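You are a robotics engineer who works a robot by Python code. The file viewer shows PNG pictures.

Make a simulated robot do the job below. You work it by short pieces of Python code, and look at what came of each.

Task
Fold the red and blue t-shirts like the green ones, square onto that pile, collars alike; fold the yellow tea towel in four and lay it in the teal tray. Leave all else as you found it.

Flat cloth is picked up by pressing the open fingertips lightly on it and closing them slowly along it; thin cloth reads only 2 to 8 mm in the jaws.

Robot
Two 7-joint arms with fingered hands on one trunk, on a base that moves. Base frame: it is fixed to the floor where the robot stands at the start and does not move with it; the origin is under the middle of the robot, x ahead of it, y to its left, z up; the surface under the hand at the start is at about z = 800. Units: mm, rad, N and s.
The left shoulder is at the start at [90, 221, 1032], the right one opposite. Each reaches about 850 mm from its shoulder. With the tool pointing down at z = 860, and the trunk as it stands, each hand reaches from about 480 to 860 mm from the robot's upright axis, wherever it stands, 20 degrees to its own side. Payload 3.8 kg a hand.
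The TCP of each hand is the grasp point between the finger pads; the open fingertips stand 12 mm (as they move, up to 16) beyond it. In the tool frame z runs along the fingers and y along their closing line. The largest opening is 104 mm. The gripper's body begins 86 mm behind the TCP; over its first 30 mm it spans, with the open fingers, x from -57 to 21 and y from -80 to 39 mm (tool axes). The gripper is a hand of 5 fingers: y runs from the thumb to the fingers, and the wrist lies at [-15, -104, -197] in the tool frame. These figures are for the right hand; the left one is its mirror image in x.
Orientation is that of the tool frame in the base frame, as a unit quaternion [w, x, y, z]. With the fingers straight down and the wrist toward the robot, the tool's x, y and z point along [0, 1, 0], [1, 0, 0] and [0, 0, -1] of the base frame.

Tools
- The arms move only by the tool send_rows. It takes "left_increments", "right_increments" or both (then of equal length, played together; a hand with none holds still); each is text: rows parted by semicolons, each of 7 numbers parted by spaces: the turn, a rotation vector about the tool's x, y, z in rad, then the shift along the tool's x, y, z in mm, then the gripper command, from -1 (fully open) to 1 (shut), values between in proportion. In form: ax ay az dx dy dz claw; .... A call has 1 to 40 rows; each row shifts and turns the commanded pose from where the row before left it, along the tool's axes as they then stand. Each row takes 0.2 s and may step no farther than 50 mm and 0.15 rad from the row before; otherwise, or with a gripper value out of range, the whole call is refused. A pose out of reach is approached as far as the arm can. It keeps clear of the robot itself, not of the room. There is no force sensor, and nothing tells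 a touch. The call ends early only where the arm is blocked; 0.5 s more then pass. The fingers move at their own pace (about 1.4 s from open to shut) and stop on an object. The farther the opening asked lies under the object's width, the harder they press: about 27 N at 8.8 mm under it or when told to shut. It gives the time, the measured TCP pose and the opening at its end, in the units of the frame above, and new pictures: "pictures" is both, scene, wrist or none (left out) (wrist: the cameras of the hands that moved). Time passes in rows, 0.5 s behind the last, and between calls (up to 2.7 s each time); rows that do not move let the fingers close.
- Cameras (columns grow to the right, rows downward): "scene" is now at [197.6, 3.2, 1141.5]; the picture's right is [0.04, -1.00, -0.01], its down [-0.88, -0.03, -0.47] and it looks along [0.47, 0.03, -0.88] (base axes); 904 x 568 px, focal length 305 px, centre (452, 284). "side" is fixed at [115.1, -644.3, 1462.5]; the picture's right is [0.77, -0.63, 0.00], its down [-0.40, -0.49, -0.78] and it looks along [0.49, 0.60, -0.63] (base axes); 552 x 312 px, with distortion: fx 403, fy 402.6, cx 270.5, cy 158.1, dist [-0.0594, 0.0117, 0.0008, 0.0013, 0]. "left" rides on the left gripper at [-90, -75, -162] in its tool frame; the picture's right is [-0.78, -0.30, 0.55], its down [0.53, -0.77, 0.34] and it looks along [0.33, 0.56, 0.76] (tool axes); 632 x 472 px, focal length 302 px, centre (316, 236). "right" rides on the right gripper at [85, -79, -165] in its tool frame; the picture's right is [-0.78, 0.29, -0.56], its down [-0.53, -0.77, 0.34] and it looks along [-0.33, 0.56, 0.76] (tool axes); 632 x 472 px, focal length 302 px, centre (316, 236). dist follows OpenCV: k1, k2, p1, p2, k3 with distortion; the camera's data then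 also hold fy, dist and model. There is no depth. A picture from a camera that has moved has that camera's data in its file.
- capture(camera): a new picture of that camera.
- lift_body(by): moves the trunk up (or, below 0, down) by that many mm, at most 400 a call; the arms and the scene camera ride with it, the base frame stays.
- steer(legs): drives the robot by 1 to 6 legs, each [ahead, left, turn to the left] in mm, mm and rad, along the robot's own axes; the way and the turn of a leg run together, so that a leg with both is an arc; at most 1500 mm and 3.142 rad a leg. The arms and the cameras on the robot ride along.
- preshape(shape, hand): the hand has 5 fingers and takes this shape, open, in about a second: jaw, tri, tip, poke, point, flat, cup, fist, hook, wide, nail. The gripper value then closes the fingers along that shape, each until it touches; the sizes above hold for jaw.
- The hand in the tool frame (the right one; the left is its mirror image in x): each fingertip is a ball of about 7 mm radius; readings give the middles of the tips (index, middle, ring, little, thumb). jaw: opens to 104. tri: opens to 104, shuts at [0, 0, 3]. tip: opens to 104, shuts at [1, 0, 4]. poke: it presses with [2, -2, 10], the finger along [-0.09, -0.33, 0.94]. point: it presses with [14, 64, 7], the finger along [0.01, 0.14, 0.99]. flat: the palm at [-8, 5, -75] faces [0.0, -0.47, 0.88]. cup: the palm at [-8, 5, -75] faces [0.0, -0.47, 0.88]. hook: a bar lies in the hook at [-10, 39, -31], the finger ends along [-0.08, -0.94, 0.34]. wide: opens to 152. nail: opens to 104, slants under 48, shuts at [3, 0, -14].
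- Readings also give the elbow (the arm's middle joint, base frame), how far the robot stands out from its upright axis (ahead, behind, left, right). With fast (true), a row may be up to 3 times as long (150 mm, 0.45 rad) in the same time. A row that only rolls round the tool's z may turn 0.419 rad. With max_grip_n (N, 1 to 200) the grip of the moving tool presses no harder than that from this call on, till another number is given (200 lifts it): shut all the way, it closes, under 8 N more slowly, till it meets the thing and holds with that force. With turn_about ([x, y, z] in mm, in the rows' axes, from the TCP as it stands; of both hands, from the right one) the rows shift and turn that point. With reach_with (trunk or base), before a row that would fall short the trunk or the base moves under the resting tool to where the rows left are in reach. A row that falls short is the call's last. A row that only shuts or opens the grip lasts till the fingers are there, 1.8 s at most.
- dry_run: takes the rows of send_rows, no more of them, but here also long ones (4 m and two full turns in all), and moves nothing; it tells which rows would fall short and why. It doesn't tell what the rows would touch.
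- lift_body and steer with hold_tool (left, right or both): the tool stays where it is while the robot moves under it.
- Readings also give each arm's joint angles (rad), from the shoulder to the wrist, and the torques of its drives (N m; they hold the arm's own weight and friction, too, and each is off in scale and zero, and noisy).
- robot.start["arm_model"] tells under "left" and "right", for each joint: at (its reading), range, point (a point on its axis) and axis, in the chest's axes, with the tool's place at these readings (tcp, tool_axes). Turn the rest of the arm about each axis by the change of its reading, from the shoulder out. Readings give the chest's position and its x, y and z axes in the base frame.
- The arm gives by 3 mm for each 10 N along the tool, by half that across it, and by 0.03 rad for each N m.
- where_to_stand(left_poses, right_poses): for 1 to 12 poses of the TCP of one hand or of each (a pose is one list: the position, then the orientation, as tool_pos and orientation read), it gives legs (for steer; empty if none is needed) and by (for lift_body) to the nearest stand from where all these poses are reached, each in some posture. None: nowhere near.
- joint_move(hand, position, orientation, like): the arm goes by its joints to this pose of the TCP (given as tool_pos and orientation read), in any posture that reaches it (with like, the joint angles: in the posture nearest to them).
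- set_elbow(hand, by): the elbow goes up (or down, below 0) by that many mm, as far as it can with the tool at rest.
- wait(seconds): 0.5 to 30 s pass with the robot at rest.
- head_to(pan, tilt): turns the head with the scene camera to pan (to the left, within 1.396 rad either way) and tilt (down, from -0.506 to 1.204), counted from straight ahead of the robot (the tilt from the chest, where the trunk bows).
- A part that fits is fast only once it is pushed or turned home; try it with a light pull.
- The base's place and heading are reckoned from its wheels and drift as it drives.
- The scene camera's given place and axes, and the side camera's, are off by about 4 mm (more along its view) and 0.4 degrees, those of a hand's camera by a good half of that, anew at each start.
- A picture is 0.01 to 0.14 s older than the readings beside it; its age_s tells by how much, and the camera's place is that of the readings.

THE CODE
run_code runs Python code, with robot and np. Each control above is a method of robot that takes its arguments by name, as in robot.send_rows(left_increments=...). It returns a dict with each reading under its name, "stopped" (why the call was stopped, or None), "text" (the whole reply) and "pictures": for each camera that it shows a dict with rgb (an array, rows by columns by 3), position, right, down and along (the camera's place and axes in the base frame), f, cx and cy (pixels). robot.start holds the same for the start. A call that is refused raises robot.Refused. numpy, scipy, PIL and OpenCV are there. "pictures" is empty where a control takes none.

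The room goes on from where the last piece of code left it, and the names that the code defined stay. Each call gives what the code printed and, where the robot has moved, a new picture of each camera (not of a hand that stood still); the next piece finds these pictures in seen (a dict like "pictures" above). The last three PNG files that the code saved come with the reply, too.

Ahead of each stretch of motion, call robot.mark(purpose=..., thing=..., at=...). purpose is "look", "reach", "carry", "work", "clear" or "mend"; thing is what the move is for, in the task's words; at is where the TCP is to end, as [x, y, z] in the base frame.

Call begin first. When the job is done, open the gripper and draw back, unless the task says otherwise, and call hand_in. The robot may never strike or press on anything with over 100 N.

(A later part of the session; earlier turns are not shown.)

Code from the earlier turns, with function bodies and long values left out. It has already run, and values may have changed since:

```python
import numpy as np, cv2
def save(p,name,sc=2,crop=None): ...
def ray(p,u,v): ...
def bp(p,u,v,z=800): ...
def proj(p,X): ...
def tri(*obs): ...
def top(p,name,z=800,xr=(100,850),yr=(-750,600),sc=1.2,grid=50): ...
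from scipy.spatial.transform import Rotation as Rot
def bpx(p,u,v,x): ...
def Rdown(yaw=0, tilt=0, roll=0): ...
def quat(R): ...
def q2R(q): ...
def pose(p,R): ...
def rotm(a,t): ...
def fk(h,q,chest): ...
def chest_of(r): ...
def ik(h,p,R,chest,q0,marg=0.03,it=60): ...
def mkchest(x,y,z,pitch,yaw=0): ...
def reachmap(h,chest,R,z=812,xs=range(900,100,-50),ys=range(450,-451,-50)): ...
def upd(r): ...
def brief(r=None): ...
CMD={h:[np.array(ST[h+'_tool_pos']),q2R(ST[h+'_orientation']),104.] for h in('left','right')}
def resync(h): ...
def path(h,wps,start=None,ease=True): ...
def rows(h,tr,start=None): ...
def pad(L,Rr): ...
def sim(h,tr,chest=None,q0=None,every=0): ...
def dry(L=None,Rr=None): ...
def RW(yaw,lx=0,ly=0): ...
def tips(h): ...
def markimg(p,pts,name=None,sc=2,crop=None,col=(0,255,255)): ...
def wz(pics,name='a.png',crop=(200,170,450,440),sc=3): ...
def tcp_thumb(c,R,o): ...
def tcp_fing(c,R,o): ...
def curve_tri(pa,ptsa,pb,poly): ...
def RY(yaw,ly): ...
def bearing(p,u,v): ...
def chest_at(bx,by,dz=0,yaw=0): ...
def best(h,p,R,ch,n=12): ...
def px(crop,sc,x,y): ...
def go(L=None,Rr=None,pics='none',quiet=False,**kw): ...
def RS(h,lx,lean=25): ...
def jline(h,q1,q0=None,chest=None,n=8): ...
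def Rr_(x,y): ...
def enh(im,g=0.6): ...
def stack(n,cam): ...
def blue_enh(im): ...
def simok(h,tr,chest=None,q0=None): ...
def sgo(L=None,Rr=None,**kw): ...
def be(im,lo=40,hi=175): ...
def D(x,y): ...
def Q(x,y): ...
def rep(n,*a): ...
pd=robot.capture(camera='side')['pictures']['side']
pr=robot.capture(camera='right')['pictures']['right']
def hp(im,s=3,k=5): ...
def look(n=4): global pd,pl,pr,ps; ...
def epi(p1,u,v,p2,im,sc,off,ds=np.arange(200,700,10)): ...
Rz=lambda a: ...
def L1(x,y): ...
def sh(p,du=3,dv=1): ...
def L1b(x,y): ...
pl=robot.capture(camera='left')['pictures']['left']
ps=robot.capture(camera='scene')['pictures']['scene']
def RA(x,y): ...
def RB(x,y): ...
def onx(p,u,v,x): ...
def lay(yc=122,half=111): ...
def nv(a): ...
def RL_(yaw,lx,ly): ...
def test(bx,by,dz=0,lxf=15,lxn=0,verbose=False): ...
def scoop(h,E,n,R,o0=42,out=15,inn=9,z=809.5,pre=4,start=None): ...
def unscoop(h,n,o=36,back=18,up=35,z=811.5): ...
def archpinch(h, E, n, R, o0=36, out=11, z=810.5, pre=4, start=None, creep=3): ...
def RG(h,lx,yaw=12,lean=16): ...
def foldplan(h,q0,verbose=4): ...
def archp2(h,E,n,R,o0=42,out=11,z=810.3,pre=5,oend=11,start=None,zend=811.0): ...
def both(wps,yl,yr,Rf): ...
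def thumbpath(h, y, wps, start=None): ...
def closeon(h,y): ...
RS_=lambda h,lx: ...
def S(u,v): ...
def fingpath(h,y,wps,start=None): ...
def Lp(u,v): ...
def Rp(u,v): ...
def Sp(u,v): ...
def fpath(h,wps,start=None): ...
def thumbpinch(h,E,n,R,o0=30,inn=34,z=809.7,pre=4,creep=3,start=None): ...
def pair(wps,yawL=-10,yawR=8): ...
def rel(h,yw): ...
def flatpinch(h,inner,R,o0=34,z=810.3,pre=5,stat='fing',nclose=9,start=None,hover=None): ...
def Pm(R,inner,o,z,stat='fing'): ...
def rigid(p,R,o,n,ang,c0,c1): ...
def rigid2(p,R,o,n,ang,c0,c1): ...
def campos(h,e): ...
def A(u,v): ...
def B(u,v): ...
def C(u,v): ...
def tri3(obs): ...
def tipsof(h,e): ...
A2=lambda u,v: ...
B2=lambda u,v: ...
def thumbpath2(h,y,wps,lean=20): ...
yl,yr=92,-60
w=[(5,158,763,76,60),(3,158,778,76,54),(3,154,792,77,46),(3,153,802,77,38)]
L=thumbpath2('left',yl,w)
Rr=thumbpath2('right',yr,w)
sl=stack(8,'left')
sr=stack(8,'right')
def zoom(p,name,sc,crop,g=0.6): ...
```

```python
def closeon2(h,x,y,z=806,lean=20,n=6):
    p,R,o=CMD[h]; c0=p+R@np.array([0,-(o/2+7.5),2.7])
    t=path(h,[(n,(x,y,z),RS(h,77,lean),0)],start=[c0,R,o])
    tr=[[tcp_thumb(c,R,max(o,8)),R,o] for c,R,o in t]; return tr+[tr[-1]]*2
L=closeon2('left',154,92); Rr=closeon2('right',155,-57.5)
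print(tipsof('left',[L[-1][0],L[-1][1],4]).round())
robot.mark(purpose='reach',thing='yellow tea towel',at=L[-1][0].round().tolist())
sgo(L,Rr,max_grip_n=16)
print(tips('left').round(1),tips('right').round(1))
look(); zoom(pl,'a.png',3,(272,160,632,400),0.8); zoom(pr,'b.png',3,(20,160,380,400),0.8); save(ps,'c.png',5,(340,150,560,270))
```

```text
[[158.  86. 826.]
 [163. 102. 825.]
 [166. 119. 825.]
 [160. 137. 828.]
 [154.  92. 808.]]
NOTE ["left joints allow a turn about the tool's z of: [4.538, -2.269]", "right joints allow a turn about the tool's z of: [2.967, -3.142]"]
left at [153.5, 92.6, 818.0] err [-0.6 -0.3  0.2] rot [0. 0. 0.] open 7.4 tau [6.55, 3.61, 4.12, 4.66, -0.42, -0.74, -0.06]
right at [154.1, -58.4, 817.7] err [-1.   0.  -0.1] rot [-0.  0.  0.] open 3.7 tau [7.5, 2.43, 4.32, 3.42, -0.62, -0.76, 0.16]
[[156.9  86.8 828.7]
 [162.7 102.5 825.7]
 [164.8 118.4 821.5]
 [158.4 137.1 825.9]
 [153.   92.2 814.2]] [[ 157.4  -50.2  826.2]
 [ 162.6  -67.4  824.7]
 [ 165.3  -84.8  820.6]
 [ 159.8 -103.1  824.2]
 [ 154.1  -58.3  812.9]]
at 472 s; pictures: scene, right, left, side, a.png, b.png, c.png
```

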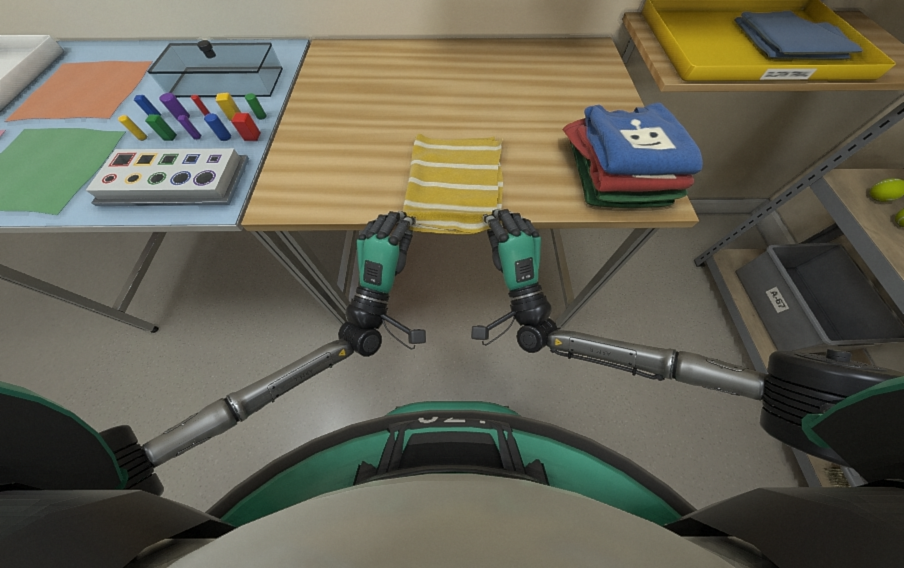

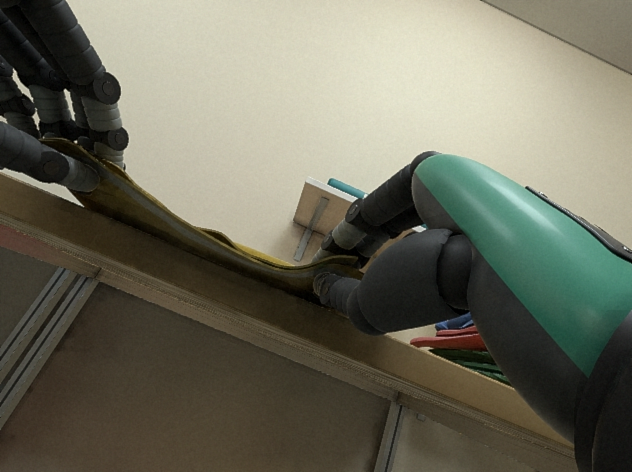

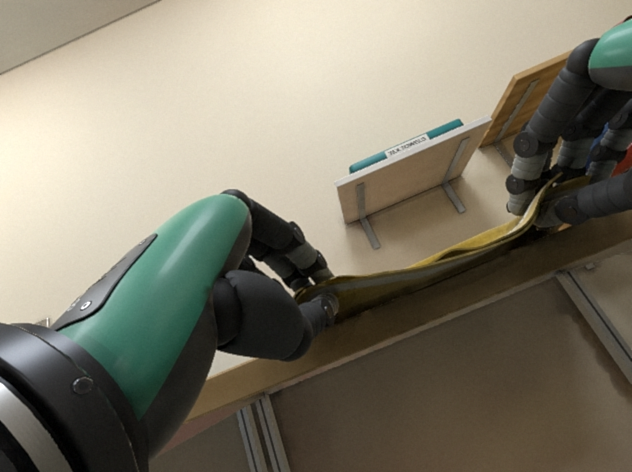

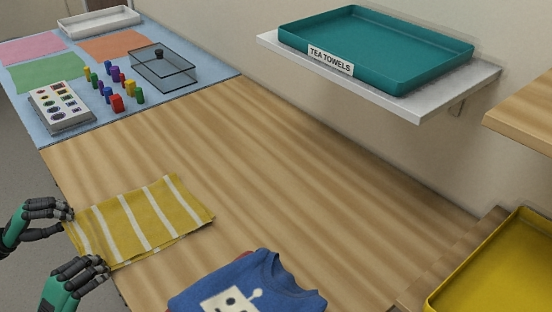

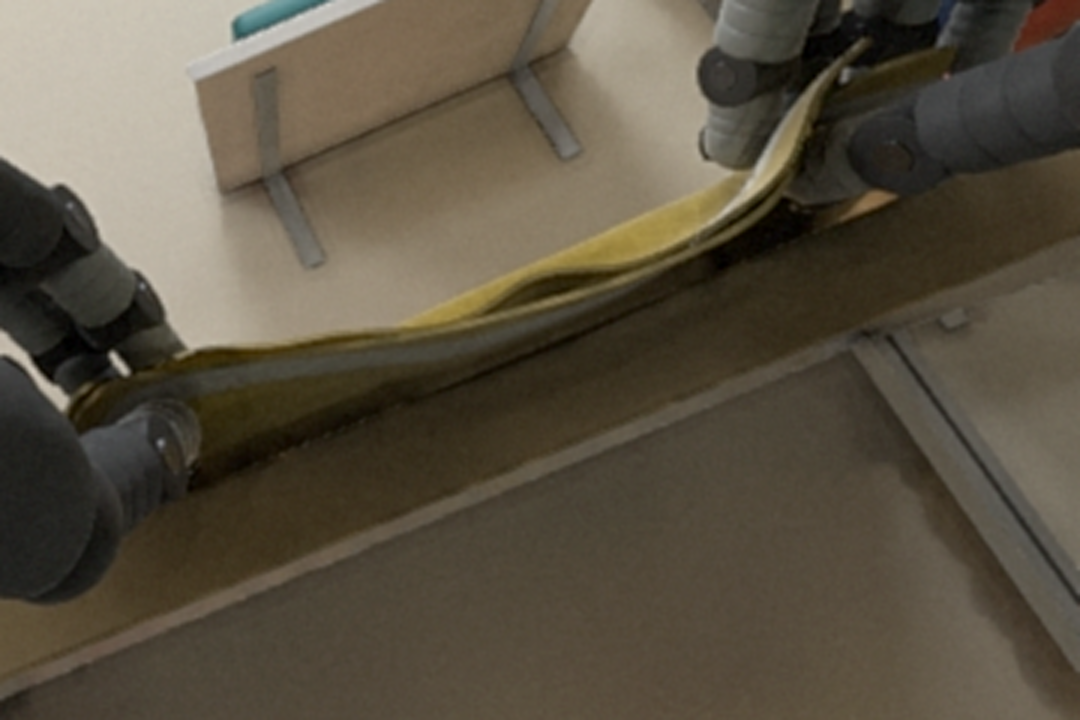

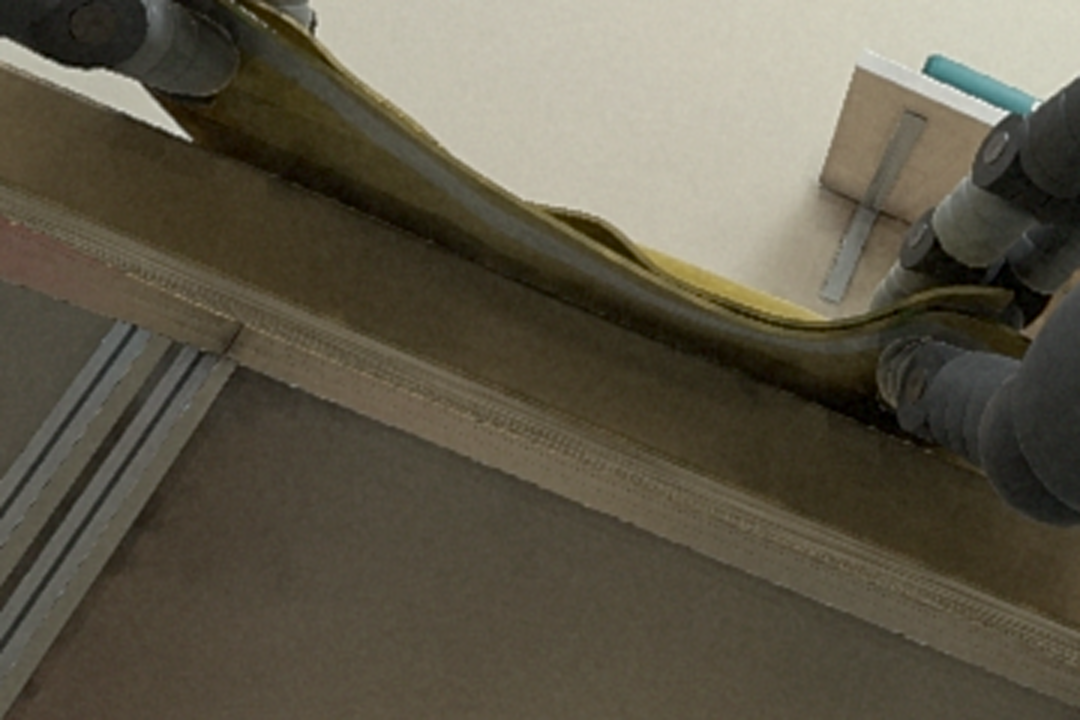

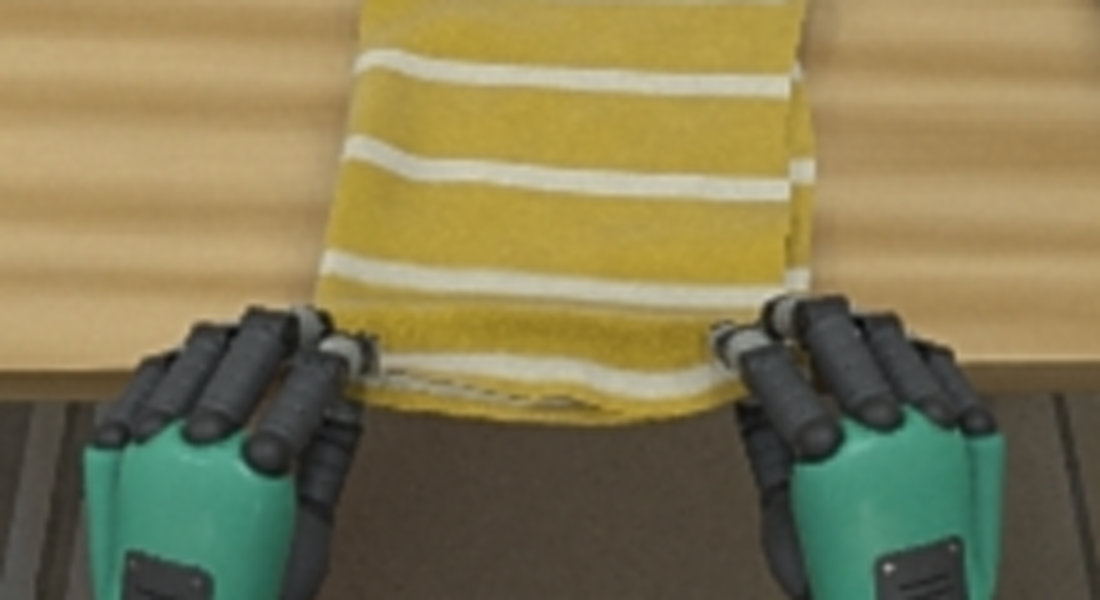

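```python
L=path('left',[(7,(152,93,872),RS('left',46,18),0),(8,(138,94,948),RS('left',10,17),0)])
Rr=path('right',[(7,(152,-61,872),RS('right',46,18),0),(8,(138,-62,948),RS('right',10,17),0)])
print('camgap',min(round(np.linalg.norm(campos('left',a)-campos('right',b))) for a,b in zip(L,Rr)))
sim('left',L,every=2); sim('right',Rr)
t=robot.dry_run(left_increments=rows('left',L)[0],right_increments=rows('right',Rr)[0])['text']; print(t)
assert 'every row is in reach' in t
robot.mark(purpose='work',thing='yellow tea towel',at=[138,94,948])
sgo(L,Rr)
look(); save(pd,'a.png',5,(0,110,260,312)); save(ps,'b.png',5,(350,110,550,270)); top(ps,'c.png',z=804,xr=(80,420),yr=(-200,200),sc=2.5)
```

```text
camgap 84
0 [154.  93. 825.] [ 0.13  0.62 -0.87  1.68 -2.07 -0.87  2.59] elb [-264.  382.  917.] wr [-49. 174. 779.]
2 [154.  93. 840.] [ 0.04  0.63 -0.75  1.87 -1.83 -0.66  2.38] elb [-285.  388.  920.] wr [-55. 172. 826.]
4 [153.  93. 855.] [-0.06  0.58 -0.59  2.03 -1.41 -0.47  1.95] elb [-308.  378.  915.] wr [-56. 170. 875.]
6 [152.  93. 872.] [ 0.    0.65 -0.6   2.17 -0.82 -0.57  1.49] elb [-291.  395.  924.] wr [-52. 168. 924.]
8 [150.  93. 890.] [ 0.15  0.75 -0.66  2.26 -0.42 -0.78  1.3 ] elb [-256.  417.  943.] wr [-43. 168. 973.]
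10 [147.  93. 908.] [ 0.3   0.79 -0.68  2.33 -0.08 -0.97  1.18] elb [-225.  425.  957.] wr [ -31.  167. 1021.]
12 [143.  94. 928.] [ 0.44  0.78 -0.66  2.35  0.2  -1.17  1.1 ] elb [-195.  424.  966.] wr [ -16.  167. 1067.]
14 [138.  94. 948.] [ 0.58  0.73 -0.62  2.32  0.44 -1.37  1.05] elb [-164.  414.  974.] wr [   3.  166. 1111.]
left sim bad [] min elbow z 915 q end [ 0.58  0.73 -0.62  2.32  0.44 -1.37  1.05]
right sim bad [] min elbow z 953 q end [ 1.01  0.94 -1.07  2.32  0.53 -1.25  1.37]
every row is in reach
left fingertips at the last pose, as now bent (base frame): [[148.0, 87.0, 949.0], [147.0, 103.0, 944.0], [145.0, 120.0, 942.0], [146.0, 138.0, 949.0], [134.0, 93.0, 947.0]]
right fingertips at the last pose, as now bent (base frame): [[146.0, -54.0, 948.0], [146.0, -70.0, 944.0], [143.0, -88.0, 940.0], [143.0, -106.0, 948.0], [133.0, -61.0, 947.0]]
NOTE ["left joints allow a turn about the tool's z of: [4.014, -0.698]", "right joints allow a turn about the tool's z of: [1.745, -4.014]"]
left at [137.4, 92.5, 948.2] err [-0.6 -1.5  0.2] rot [-0. -0. -0.] open 7.4 tau [9.7, 4.43, 6.12, 1.71, -0.85, 0.55, -0.13]
right at [137.6, -61.9, 948.4] err [-0.4  0.1  0.4] rot [-0.  0. -0.] open 3.0 tau [9.92, 3.35, 6.31, 1.37, -0.94, -0.02, 0.06]
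at 479 s; pictures: scene, right, left, side, a.png, b.png, c.png
```

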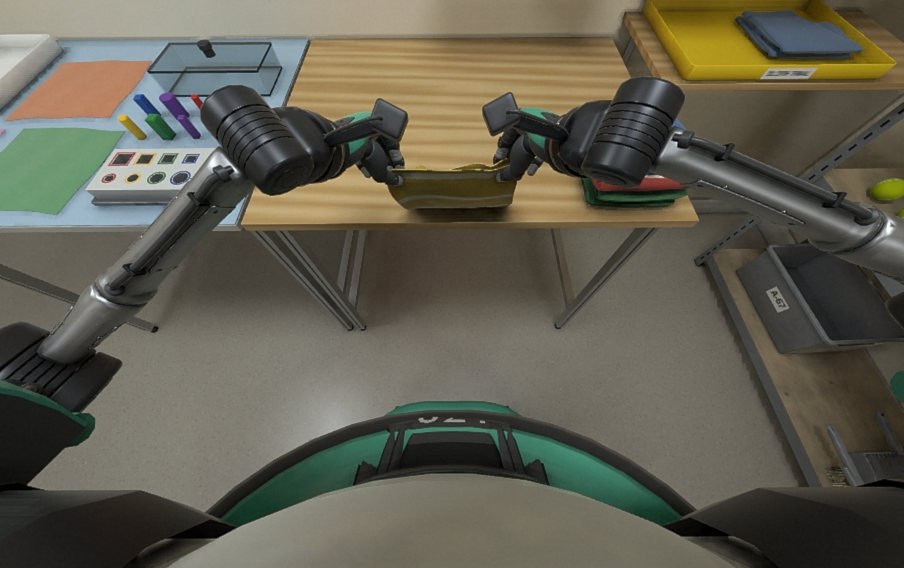

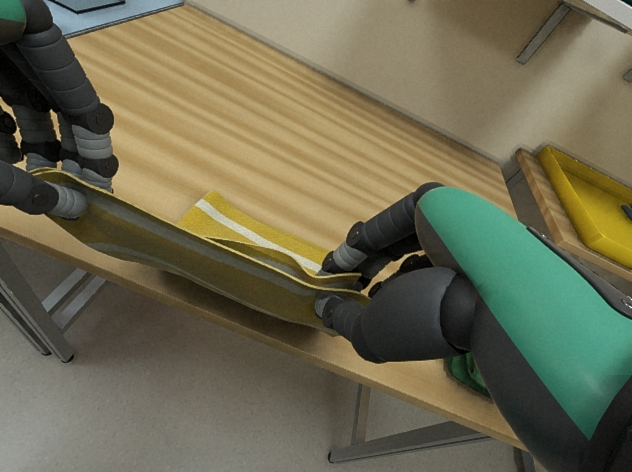

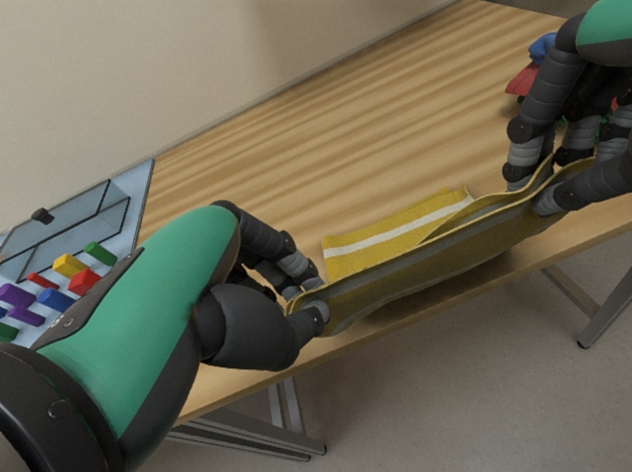

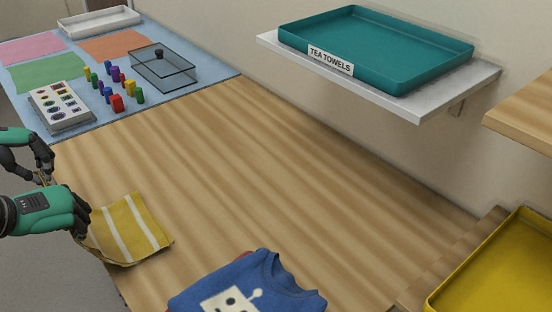

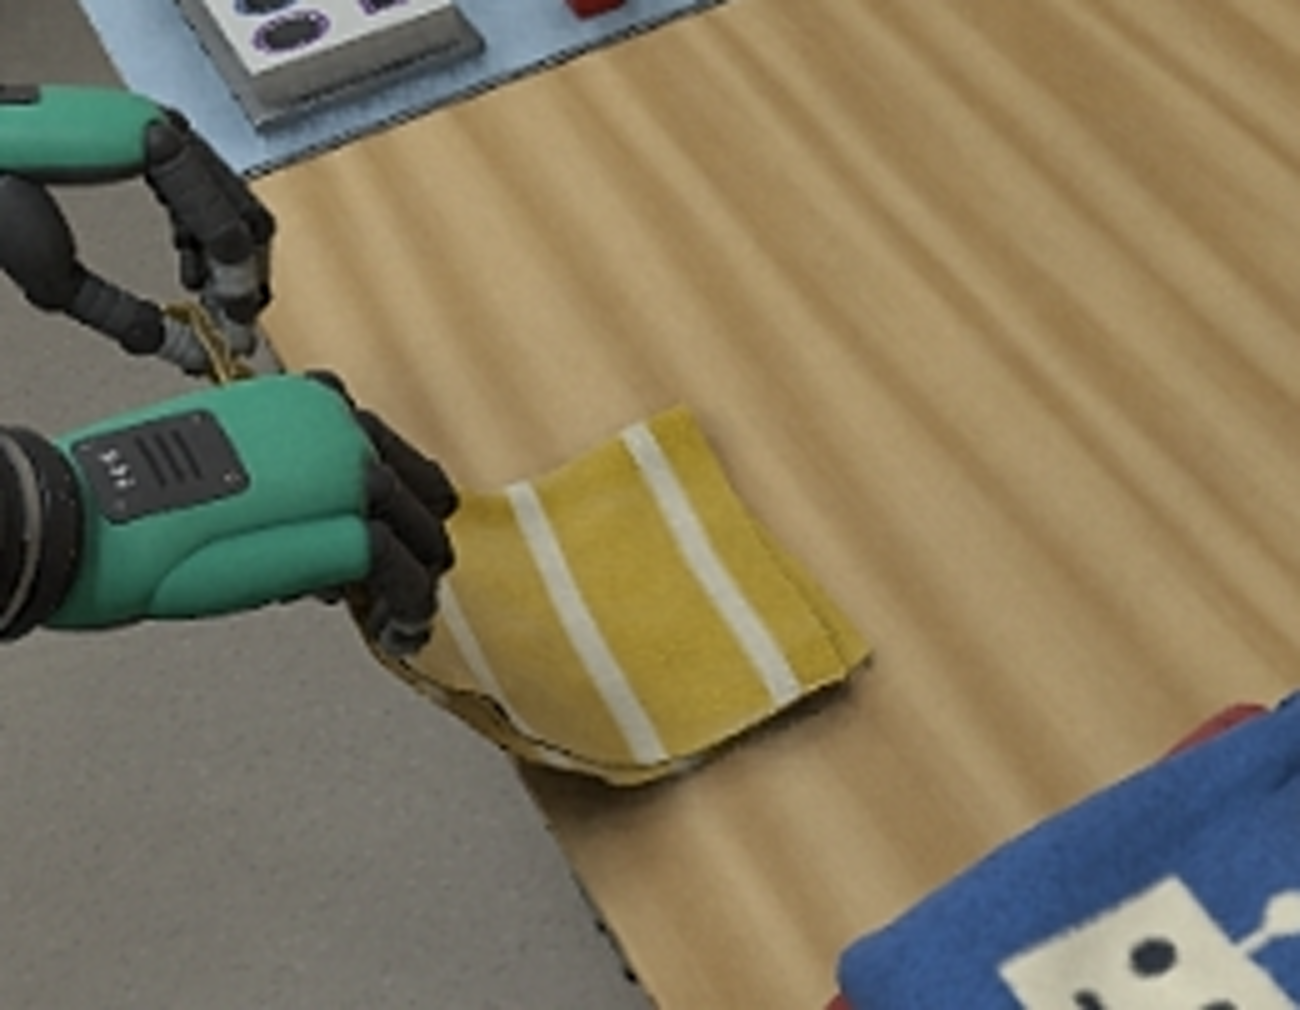

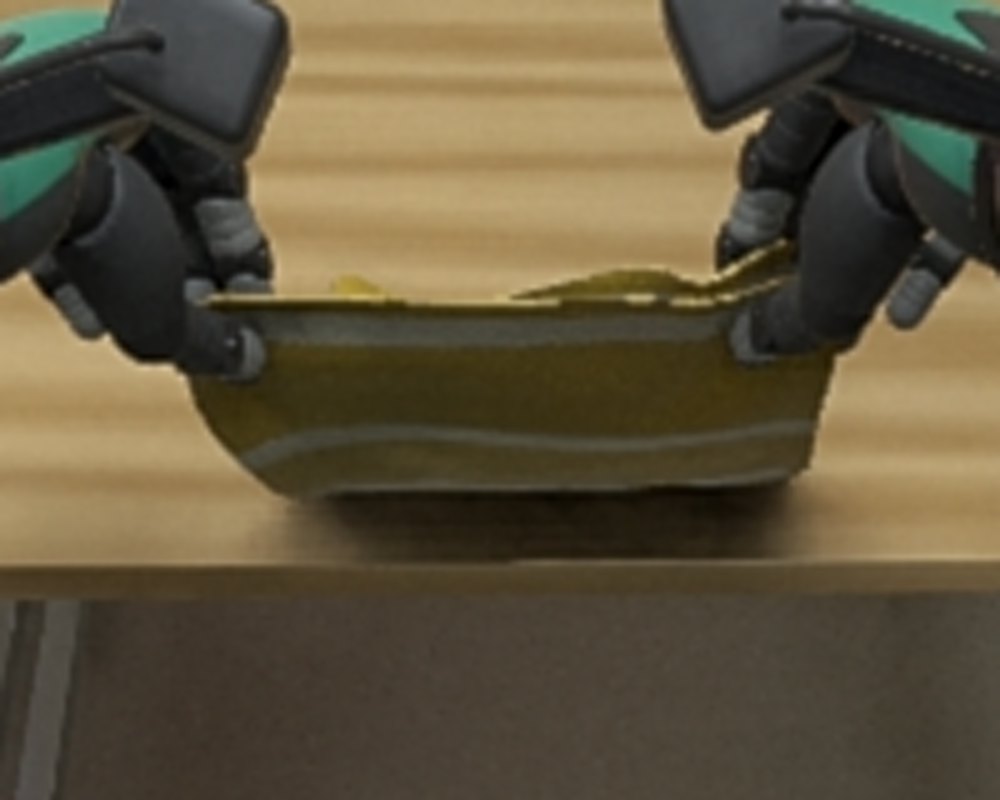

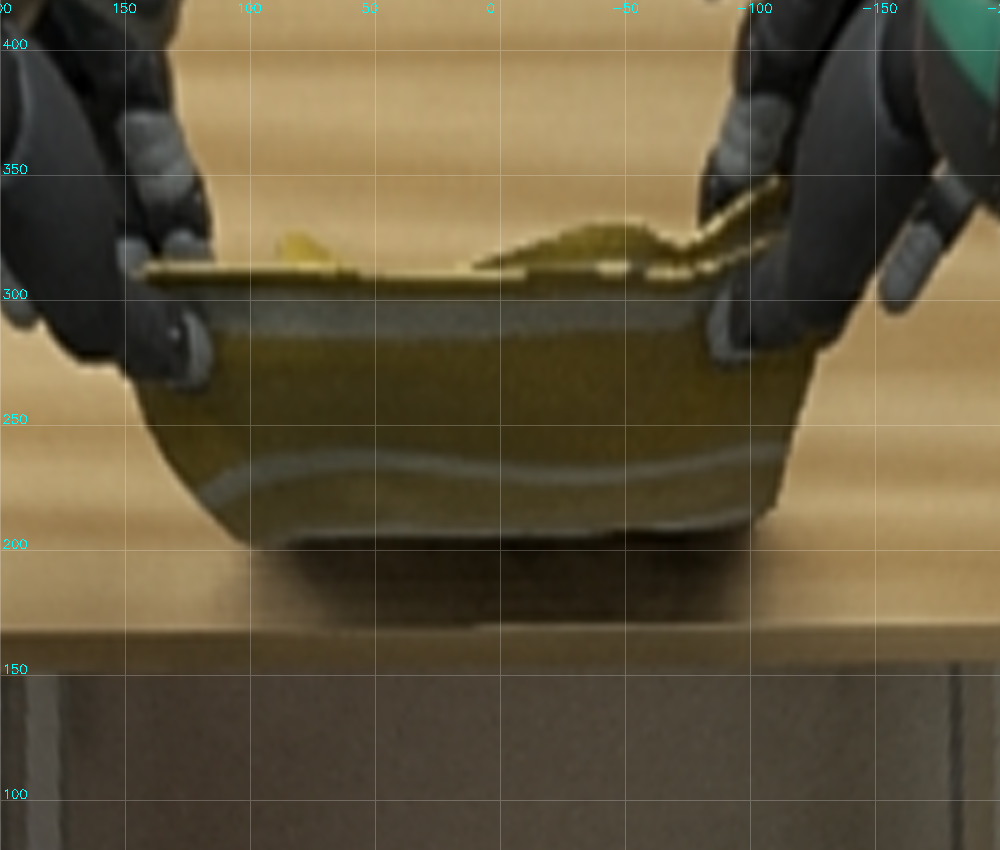

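```python
D=lambda u,v:(u/5,110+v/5)
print('far corners side',bp(pd,*D(688,405),803).round(),bp(pd,*D(873,652),803).round(),bp(pd,*D(848,668),806).round())
print('far corners left cam',bp(pl,322,237,804).round(),bp(pl,467,186,804).round(),'right cam',bp(sh(pr,7,0),214,191,804).round())
L=path('left',[(6,(112,93,974),RS('left',0,17),0)]); Rr=path('right',[(6,(112,-63,974),RS('right',0,17),0)])
robot.mark(purpose='work',thing='yellow tea towel',at=[112,93,974])
sgo(L,Rr)
look(); save(pd,'a.png',5,(0,110,260,312)); save(pl,'b.png',3,(260,130,632,400)); save(pr,'c.png',3,(0,130,400,400))
```

```text
far corners side [309.  91. 803.] [304. -98. 803.] [ 291. -101.  806.]
far corners left cam [329.  88. 804.] [ 303. -112.  804.] right cam [319.  84. 804.]
NOTE ["left joints allow a turn about the tool's z of: [4.014, -1.745]", "right joints allow a turn about the tool's z of: [1.745, -4.014]"]
left at [111.8, 91.8, 973.7] err [-0.2 -1.2 -0.3] rot [ 0.  0. -0.] open 7.4 tau [10.45, 4.42, 6.43, 1.7, -0.79, 0.45, -0.09]
right at [111.7, -62.8, 973.8] err [-0.3  0.2 -0.2] rot [ 0.   -0.01 -0.  ] open 3.0 tau [10.27, 3.63, 6.4, 0.69, -0.68, -0.05, 0.06]
at 481 s; pictures: scene, right, left, side, a.png, b.png, c.png
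```

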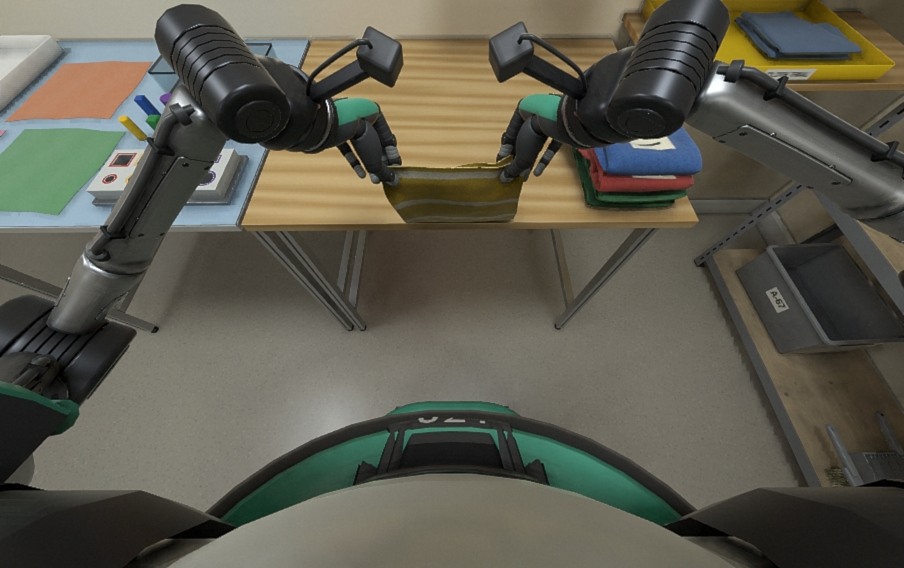

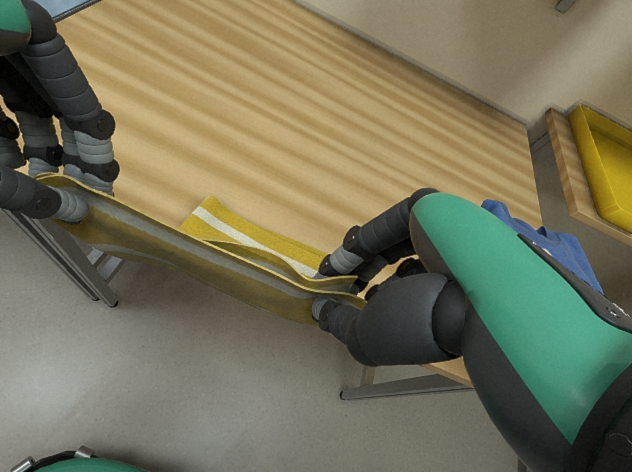

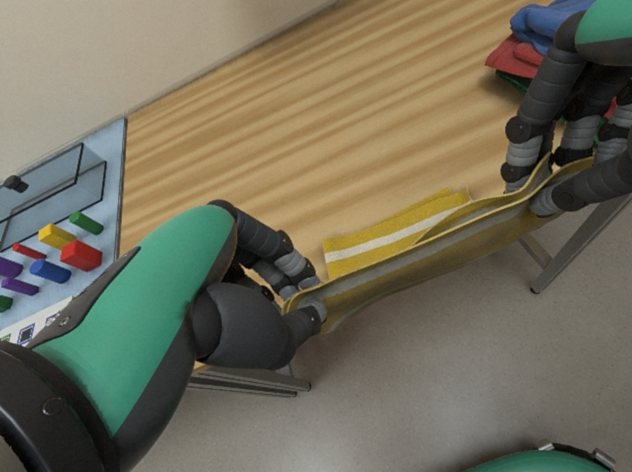

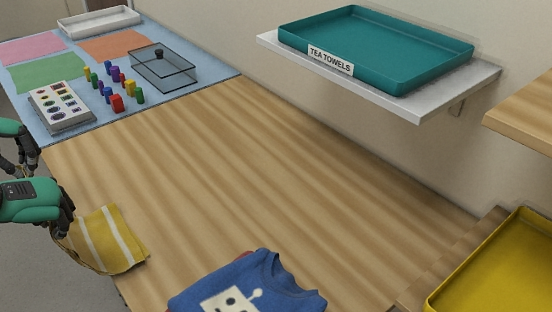

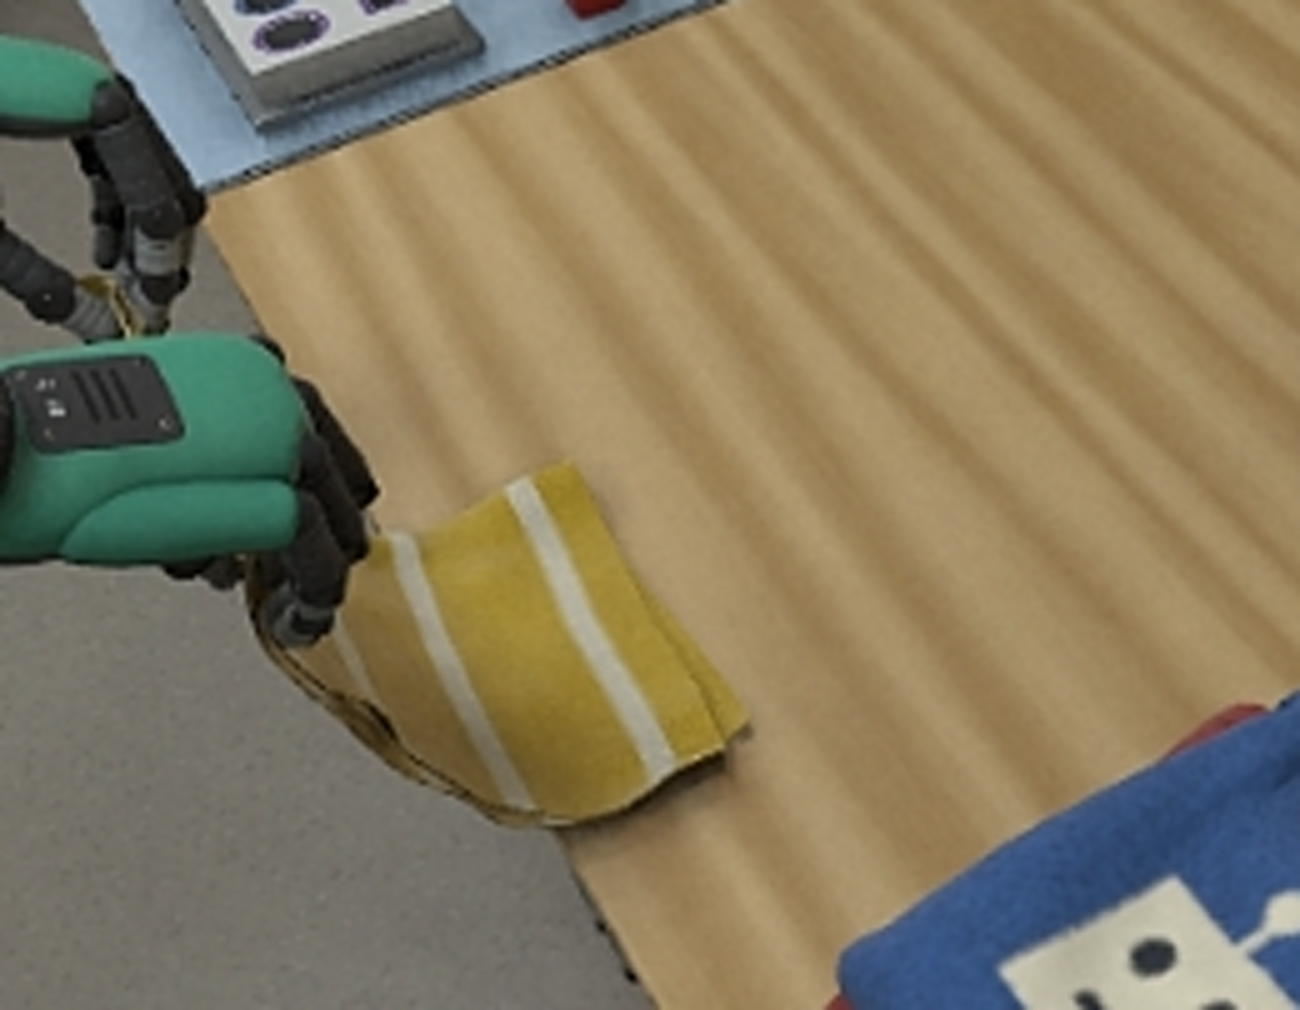

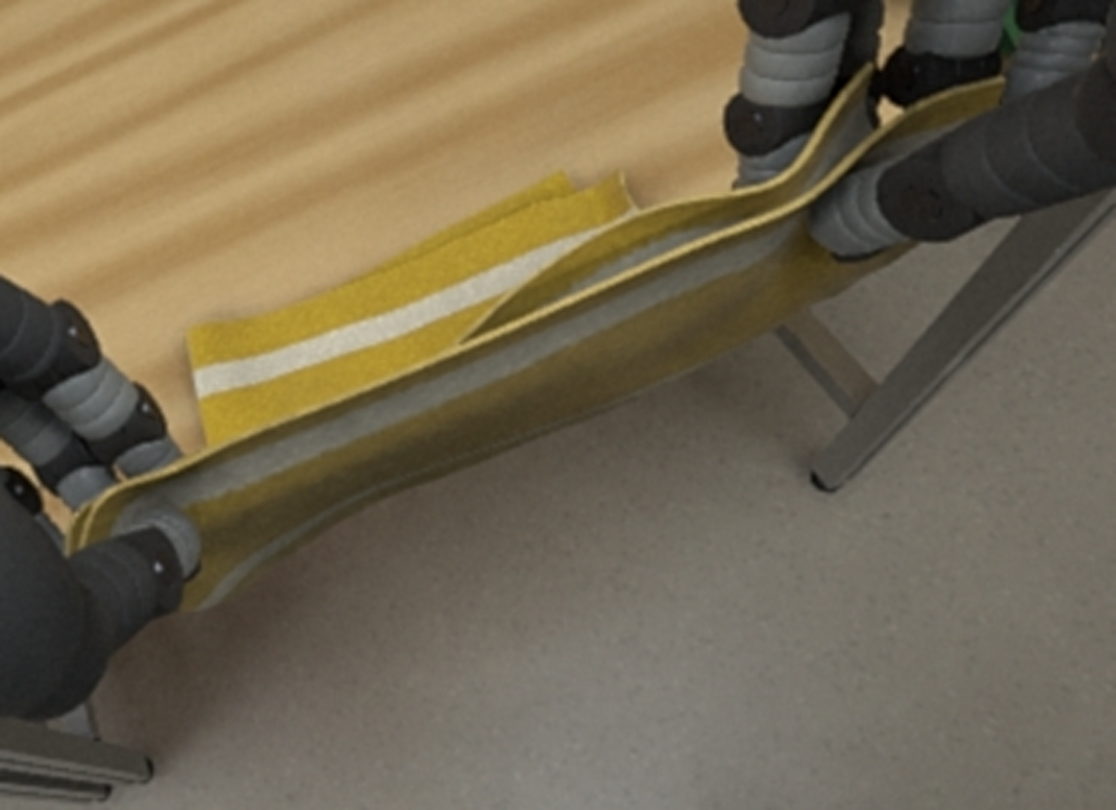

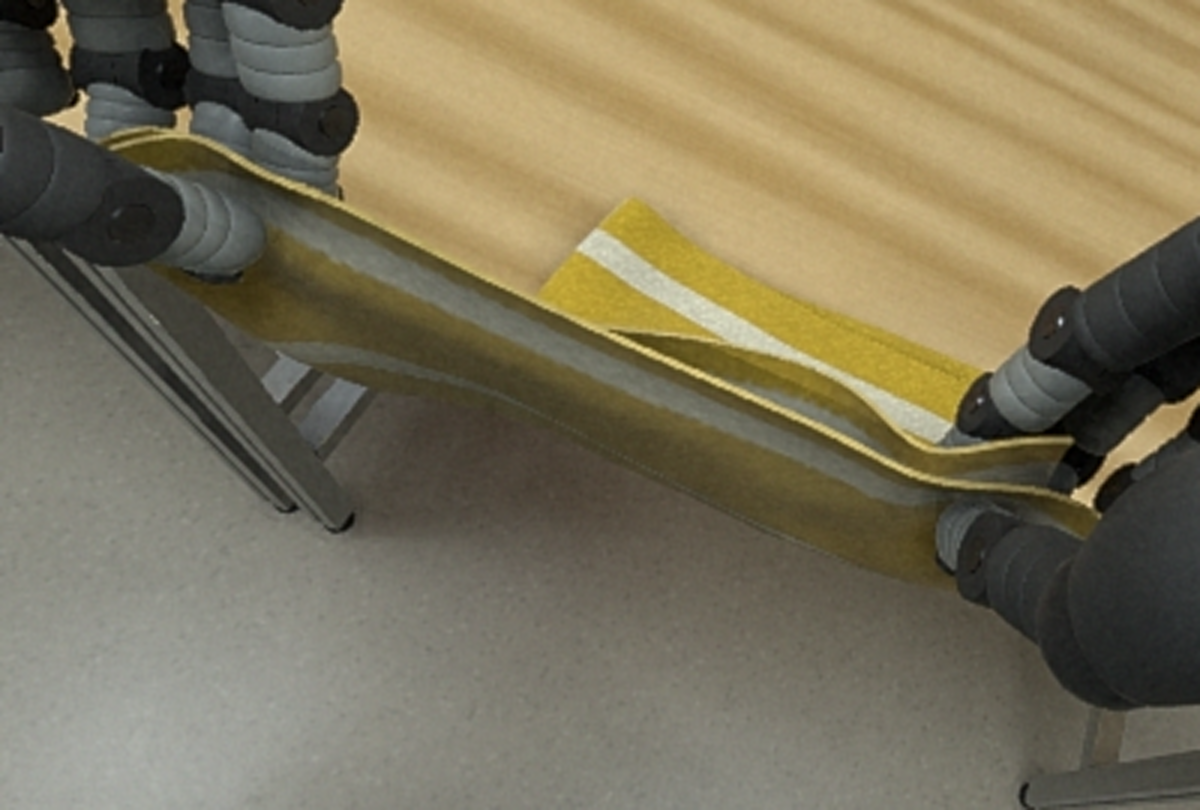

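```python
Bl=lambda u,v:(260+u/3,130+v/3); Br=lambda u,v:(u/3,130+v/3)
print('side: far L',bp(pd,*D(572,460),803).round(),'R bot',bp(pd,*D(750,720),803).round(),'R top',bp(pd,*D(725,748),808).round(),'table edge',bp(pd,*D(560,845),801).round(),bp(pd,*D(210,215),801).round())
for p_ in (pl,sh(pl,3,1)): print('left: far L',bp(p_,*Bl(187,327),804).round(),'R bot',bp(p_,*Bl(563,170),803).round(),'R top',bp(p_,*Bl(621,172),808).round())
for p_ in (pr,sh(pr,7,0)): print('right: far L',bp(p_,*Br(630,197),804).round())
print('held corners: fold',tri3([(pl,Bl(70,540)),(sh(pr,7,0),Br(105,145))]),'top',tri3([(pl,Bl(868,65)),(sh(pr,7,0),Br(1072,440))]))
print(tips('left').round(),tips('right').round())
```

```text
side: far L [250.  91. 803.] R bot [248. -97. 803.] R top [ 232. -108.  808.] table edge [ 163. -104.  801.] [169. 399. 801.]
left: far L [267.  86. 804.] R bot [260. -94. 803.] R top [ 244. -111.  808.]
left: far L [263.  82. 804.] R bot [257. -97. 803.] R top [ 241. -113.  808.]
right: far L [253.  90. 804.]
right: far L [257.  83. 804.]
held corners: fold (array([108.9, 107.9, 983.3]), [4.8, 4.8]) top (array([132.9, -75.9, 984.9]), [4.3, 4.3])
[[123.  86. 972.]
 [121. 102. 967.]
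 [118. 118. 965.]
 [121. 136. 973.]
 [108.  91. 973.]] [[ 121.  -55.  972.]
 [ 120.  -71.  968.]
 [ 116.  -89.  964.]
 [ 118. -108.  973.]
 [ 107.  -63.  973.]]
at 481 s; pictures: none, as the robot has not moved
```

```python
def RY(h,lx,lean,yaw): return Rot.from_euler('z',yaw,degrees=True).as_matrix()@RS(h,lx,lean)
wl=[(4,(122,91,940),0,0),(4,(146,86,908),-6,-1),(6,(203,77,864),-18,-3),(7,(241,72,826),-27,-4)]
wr=[(4,(120,-65,940),0,0),(4,(141,-70,908),-6,-1),(6,(195,-79,864),-18,-3),(7,(231,-84,826),-27,-4)]
L=path('left',[(n,p,RY('left',lx,16,yw),0) for n,p,lx,yw in wl]); Rr=path('right',[(n,p,RY('right',lx,16,yw),0) for n,p,lx,yw in wr])
print('camgap',min(round(np.linalg.norm(campos('left',a)-campos('right',b))) for a,b in zip(L,Rr)))
sim('left',L); sim('right',Rr)
t=robot.dry_run(left_increments=rows('left',L)[0],right_increments=rows('right',Rr)[0])['text']; print(t)
assert 'every row is in reach' in t
robot.mark(purpose='work',thing='yellow tea towel',at=[241,72,826])
sgo(L,Rr)
look(); save(pd,'a.png',6,(20,150,230,312)); save(pl,'b.png',2.5,(230,100,632,460)); save(pr,'c.png',2.5,(0,100,420,460))
print(tips('left').round(),tips('right').round())
```

```text
camgap 78
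left sim bad [] min elbow z 971 q end [ 0.99  0.28 -0.75  1.19  0.83 -1.48  0.62]
right sim bad [] min elbow z 1041 q end [ 1.14  0.54 -1.1   1.34  1.11 -1.31  0.89]
every row is in reach
left fingertips at the last pose, as now bent (base frame): [[249.0, 65.0, 820.0], [247.0, 80.0, 817.0], [244.0, 98.0, 817.0], [252.0, 115.0, 822.0], [237.0, 70.0, 828.0]]
right fingertips at the last pose, as now bent (base frame): [[238.0, -77.0, 821.0], [234.0, -93.0, 818.0], [228.0, -110.0, 817.0], [232.0, -129.0, 823.0], [226.0, -83.0, 827.0]]
NOTE ["left joints allow a turn about the tool's z of: [1.222, -1.047]", "right joints allow a turn about the tool's z of: [1.222, -1.396]"]
left at [240.6, 70.3, 826.8] err [-0.4 -1.7  0.8] rot [ 0.   -0.   -0.01] open 5.9 tau [15.38, 3.09, 5.33, 3.79, -0.52, 0.34, 0.01]
right at [230.7, -83.8, 825.9] err [-0.3  0.2 -0.1] rot [ 0. -0.  0.] open 3.0 tau [14.89, 2.59, 5.94, 1.71, -0.52, -0.16, 0.05]
[[249.  64. 822.]
 [247.  80. 817.]
 [244.  97. 818.]
 [251. 115. 823.]
 [238.  68. 828.]] [[ 238.  -76.  820.]
 [ 235.  -92.  817.]
 [ 228. -110.  816.]
 [ 233. -129.  823.]
 [ 226.  -83.  827.]]
at 485 s; pictures: scene, right, left, side, a.png, b.png, c.png
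```

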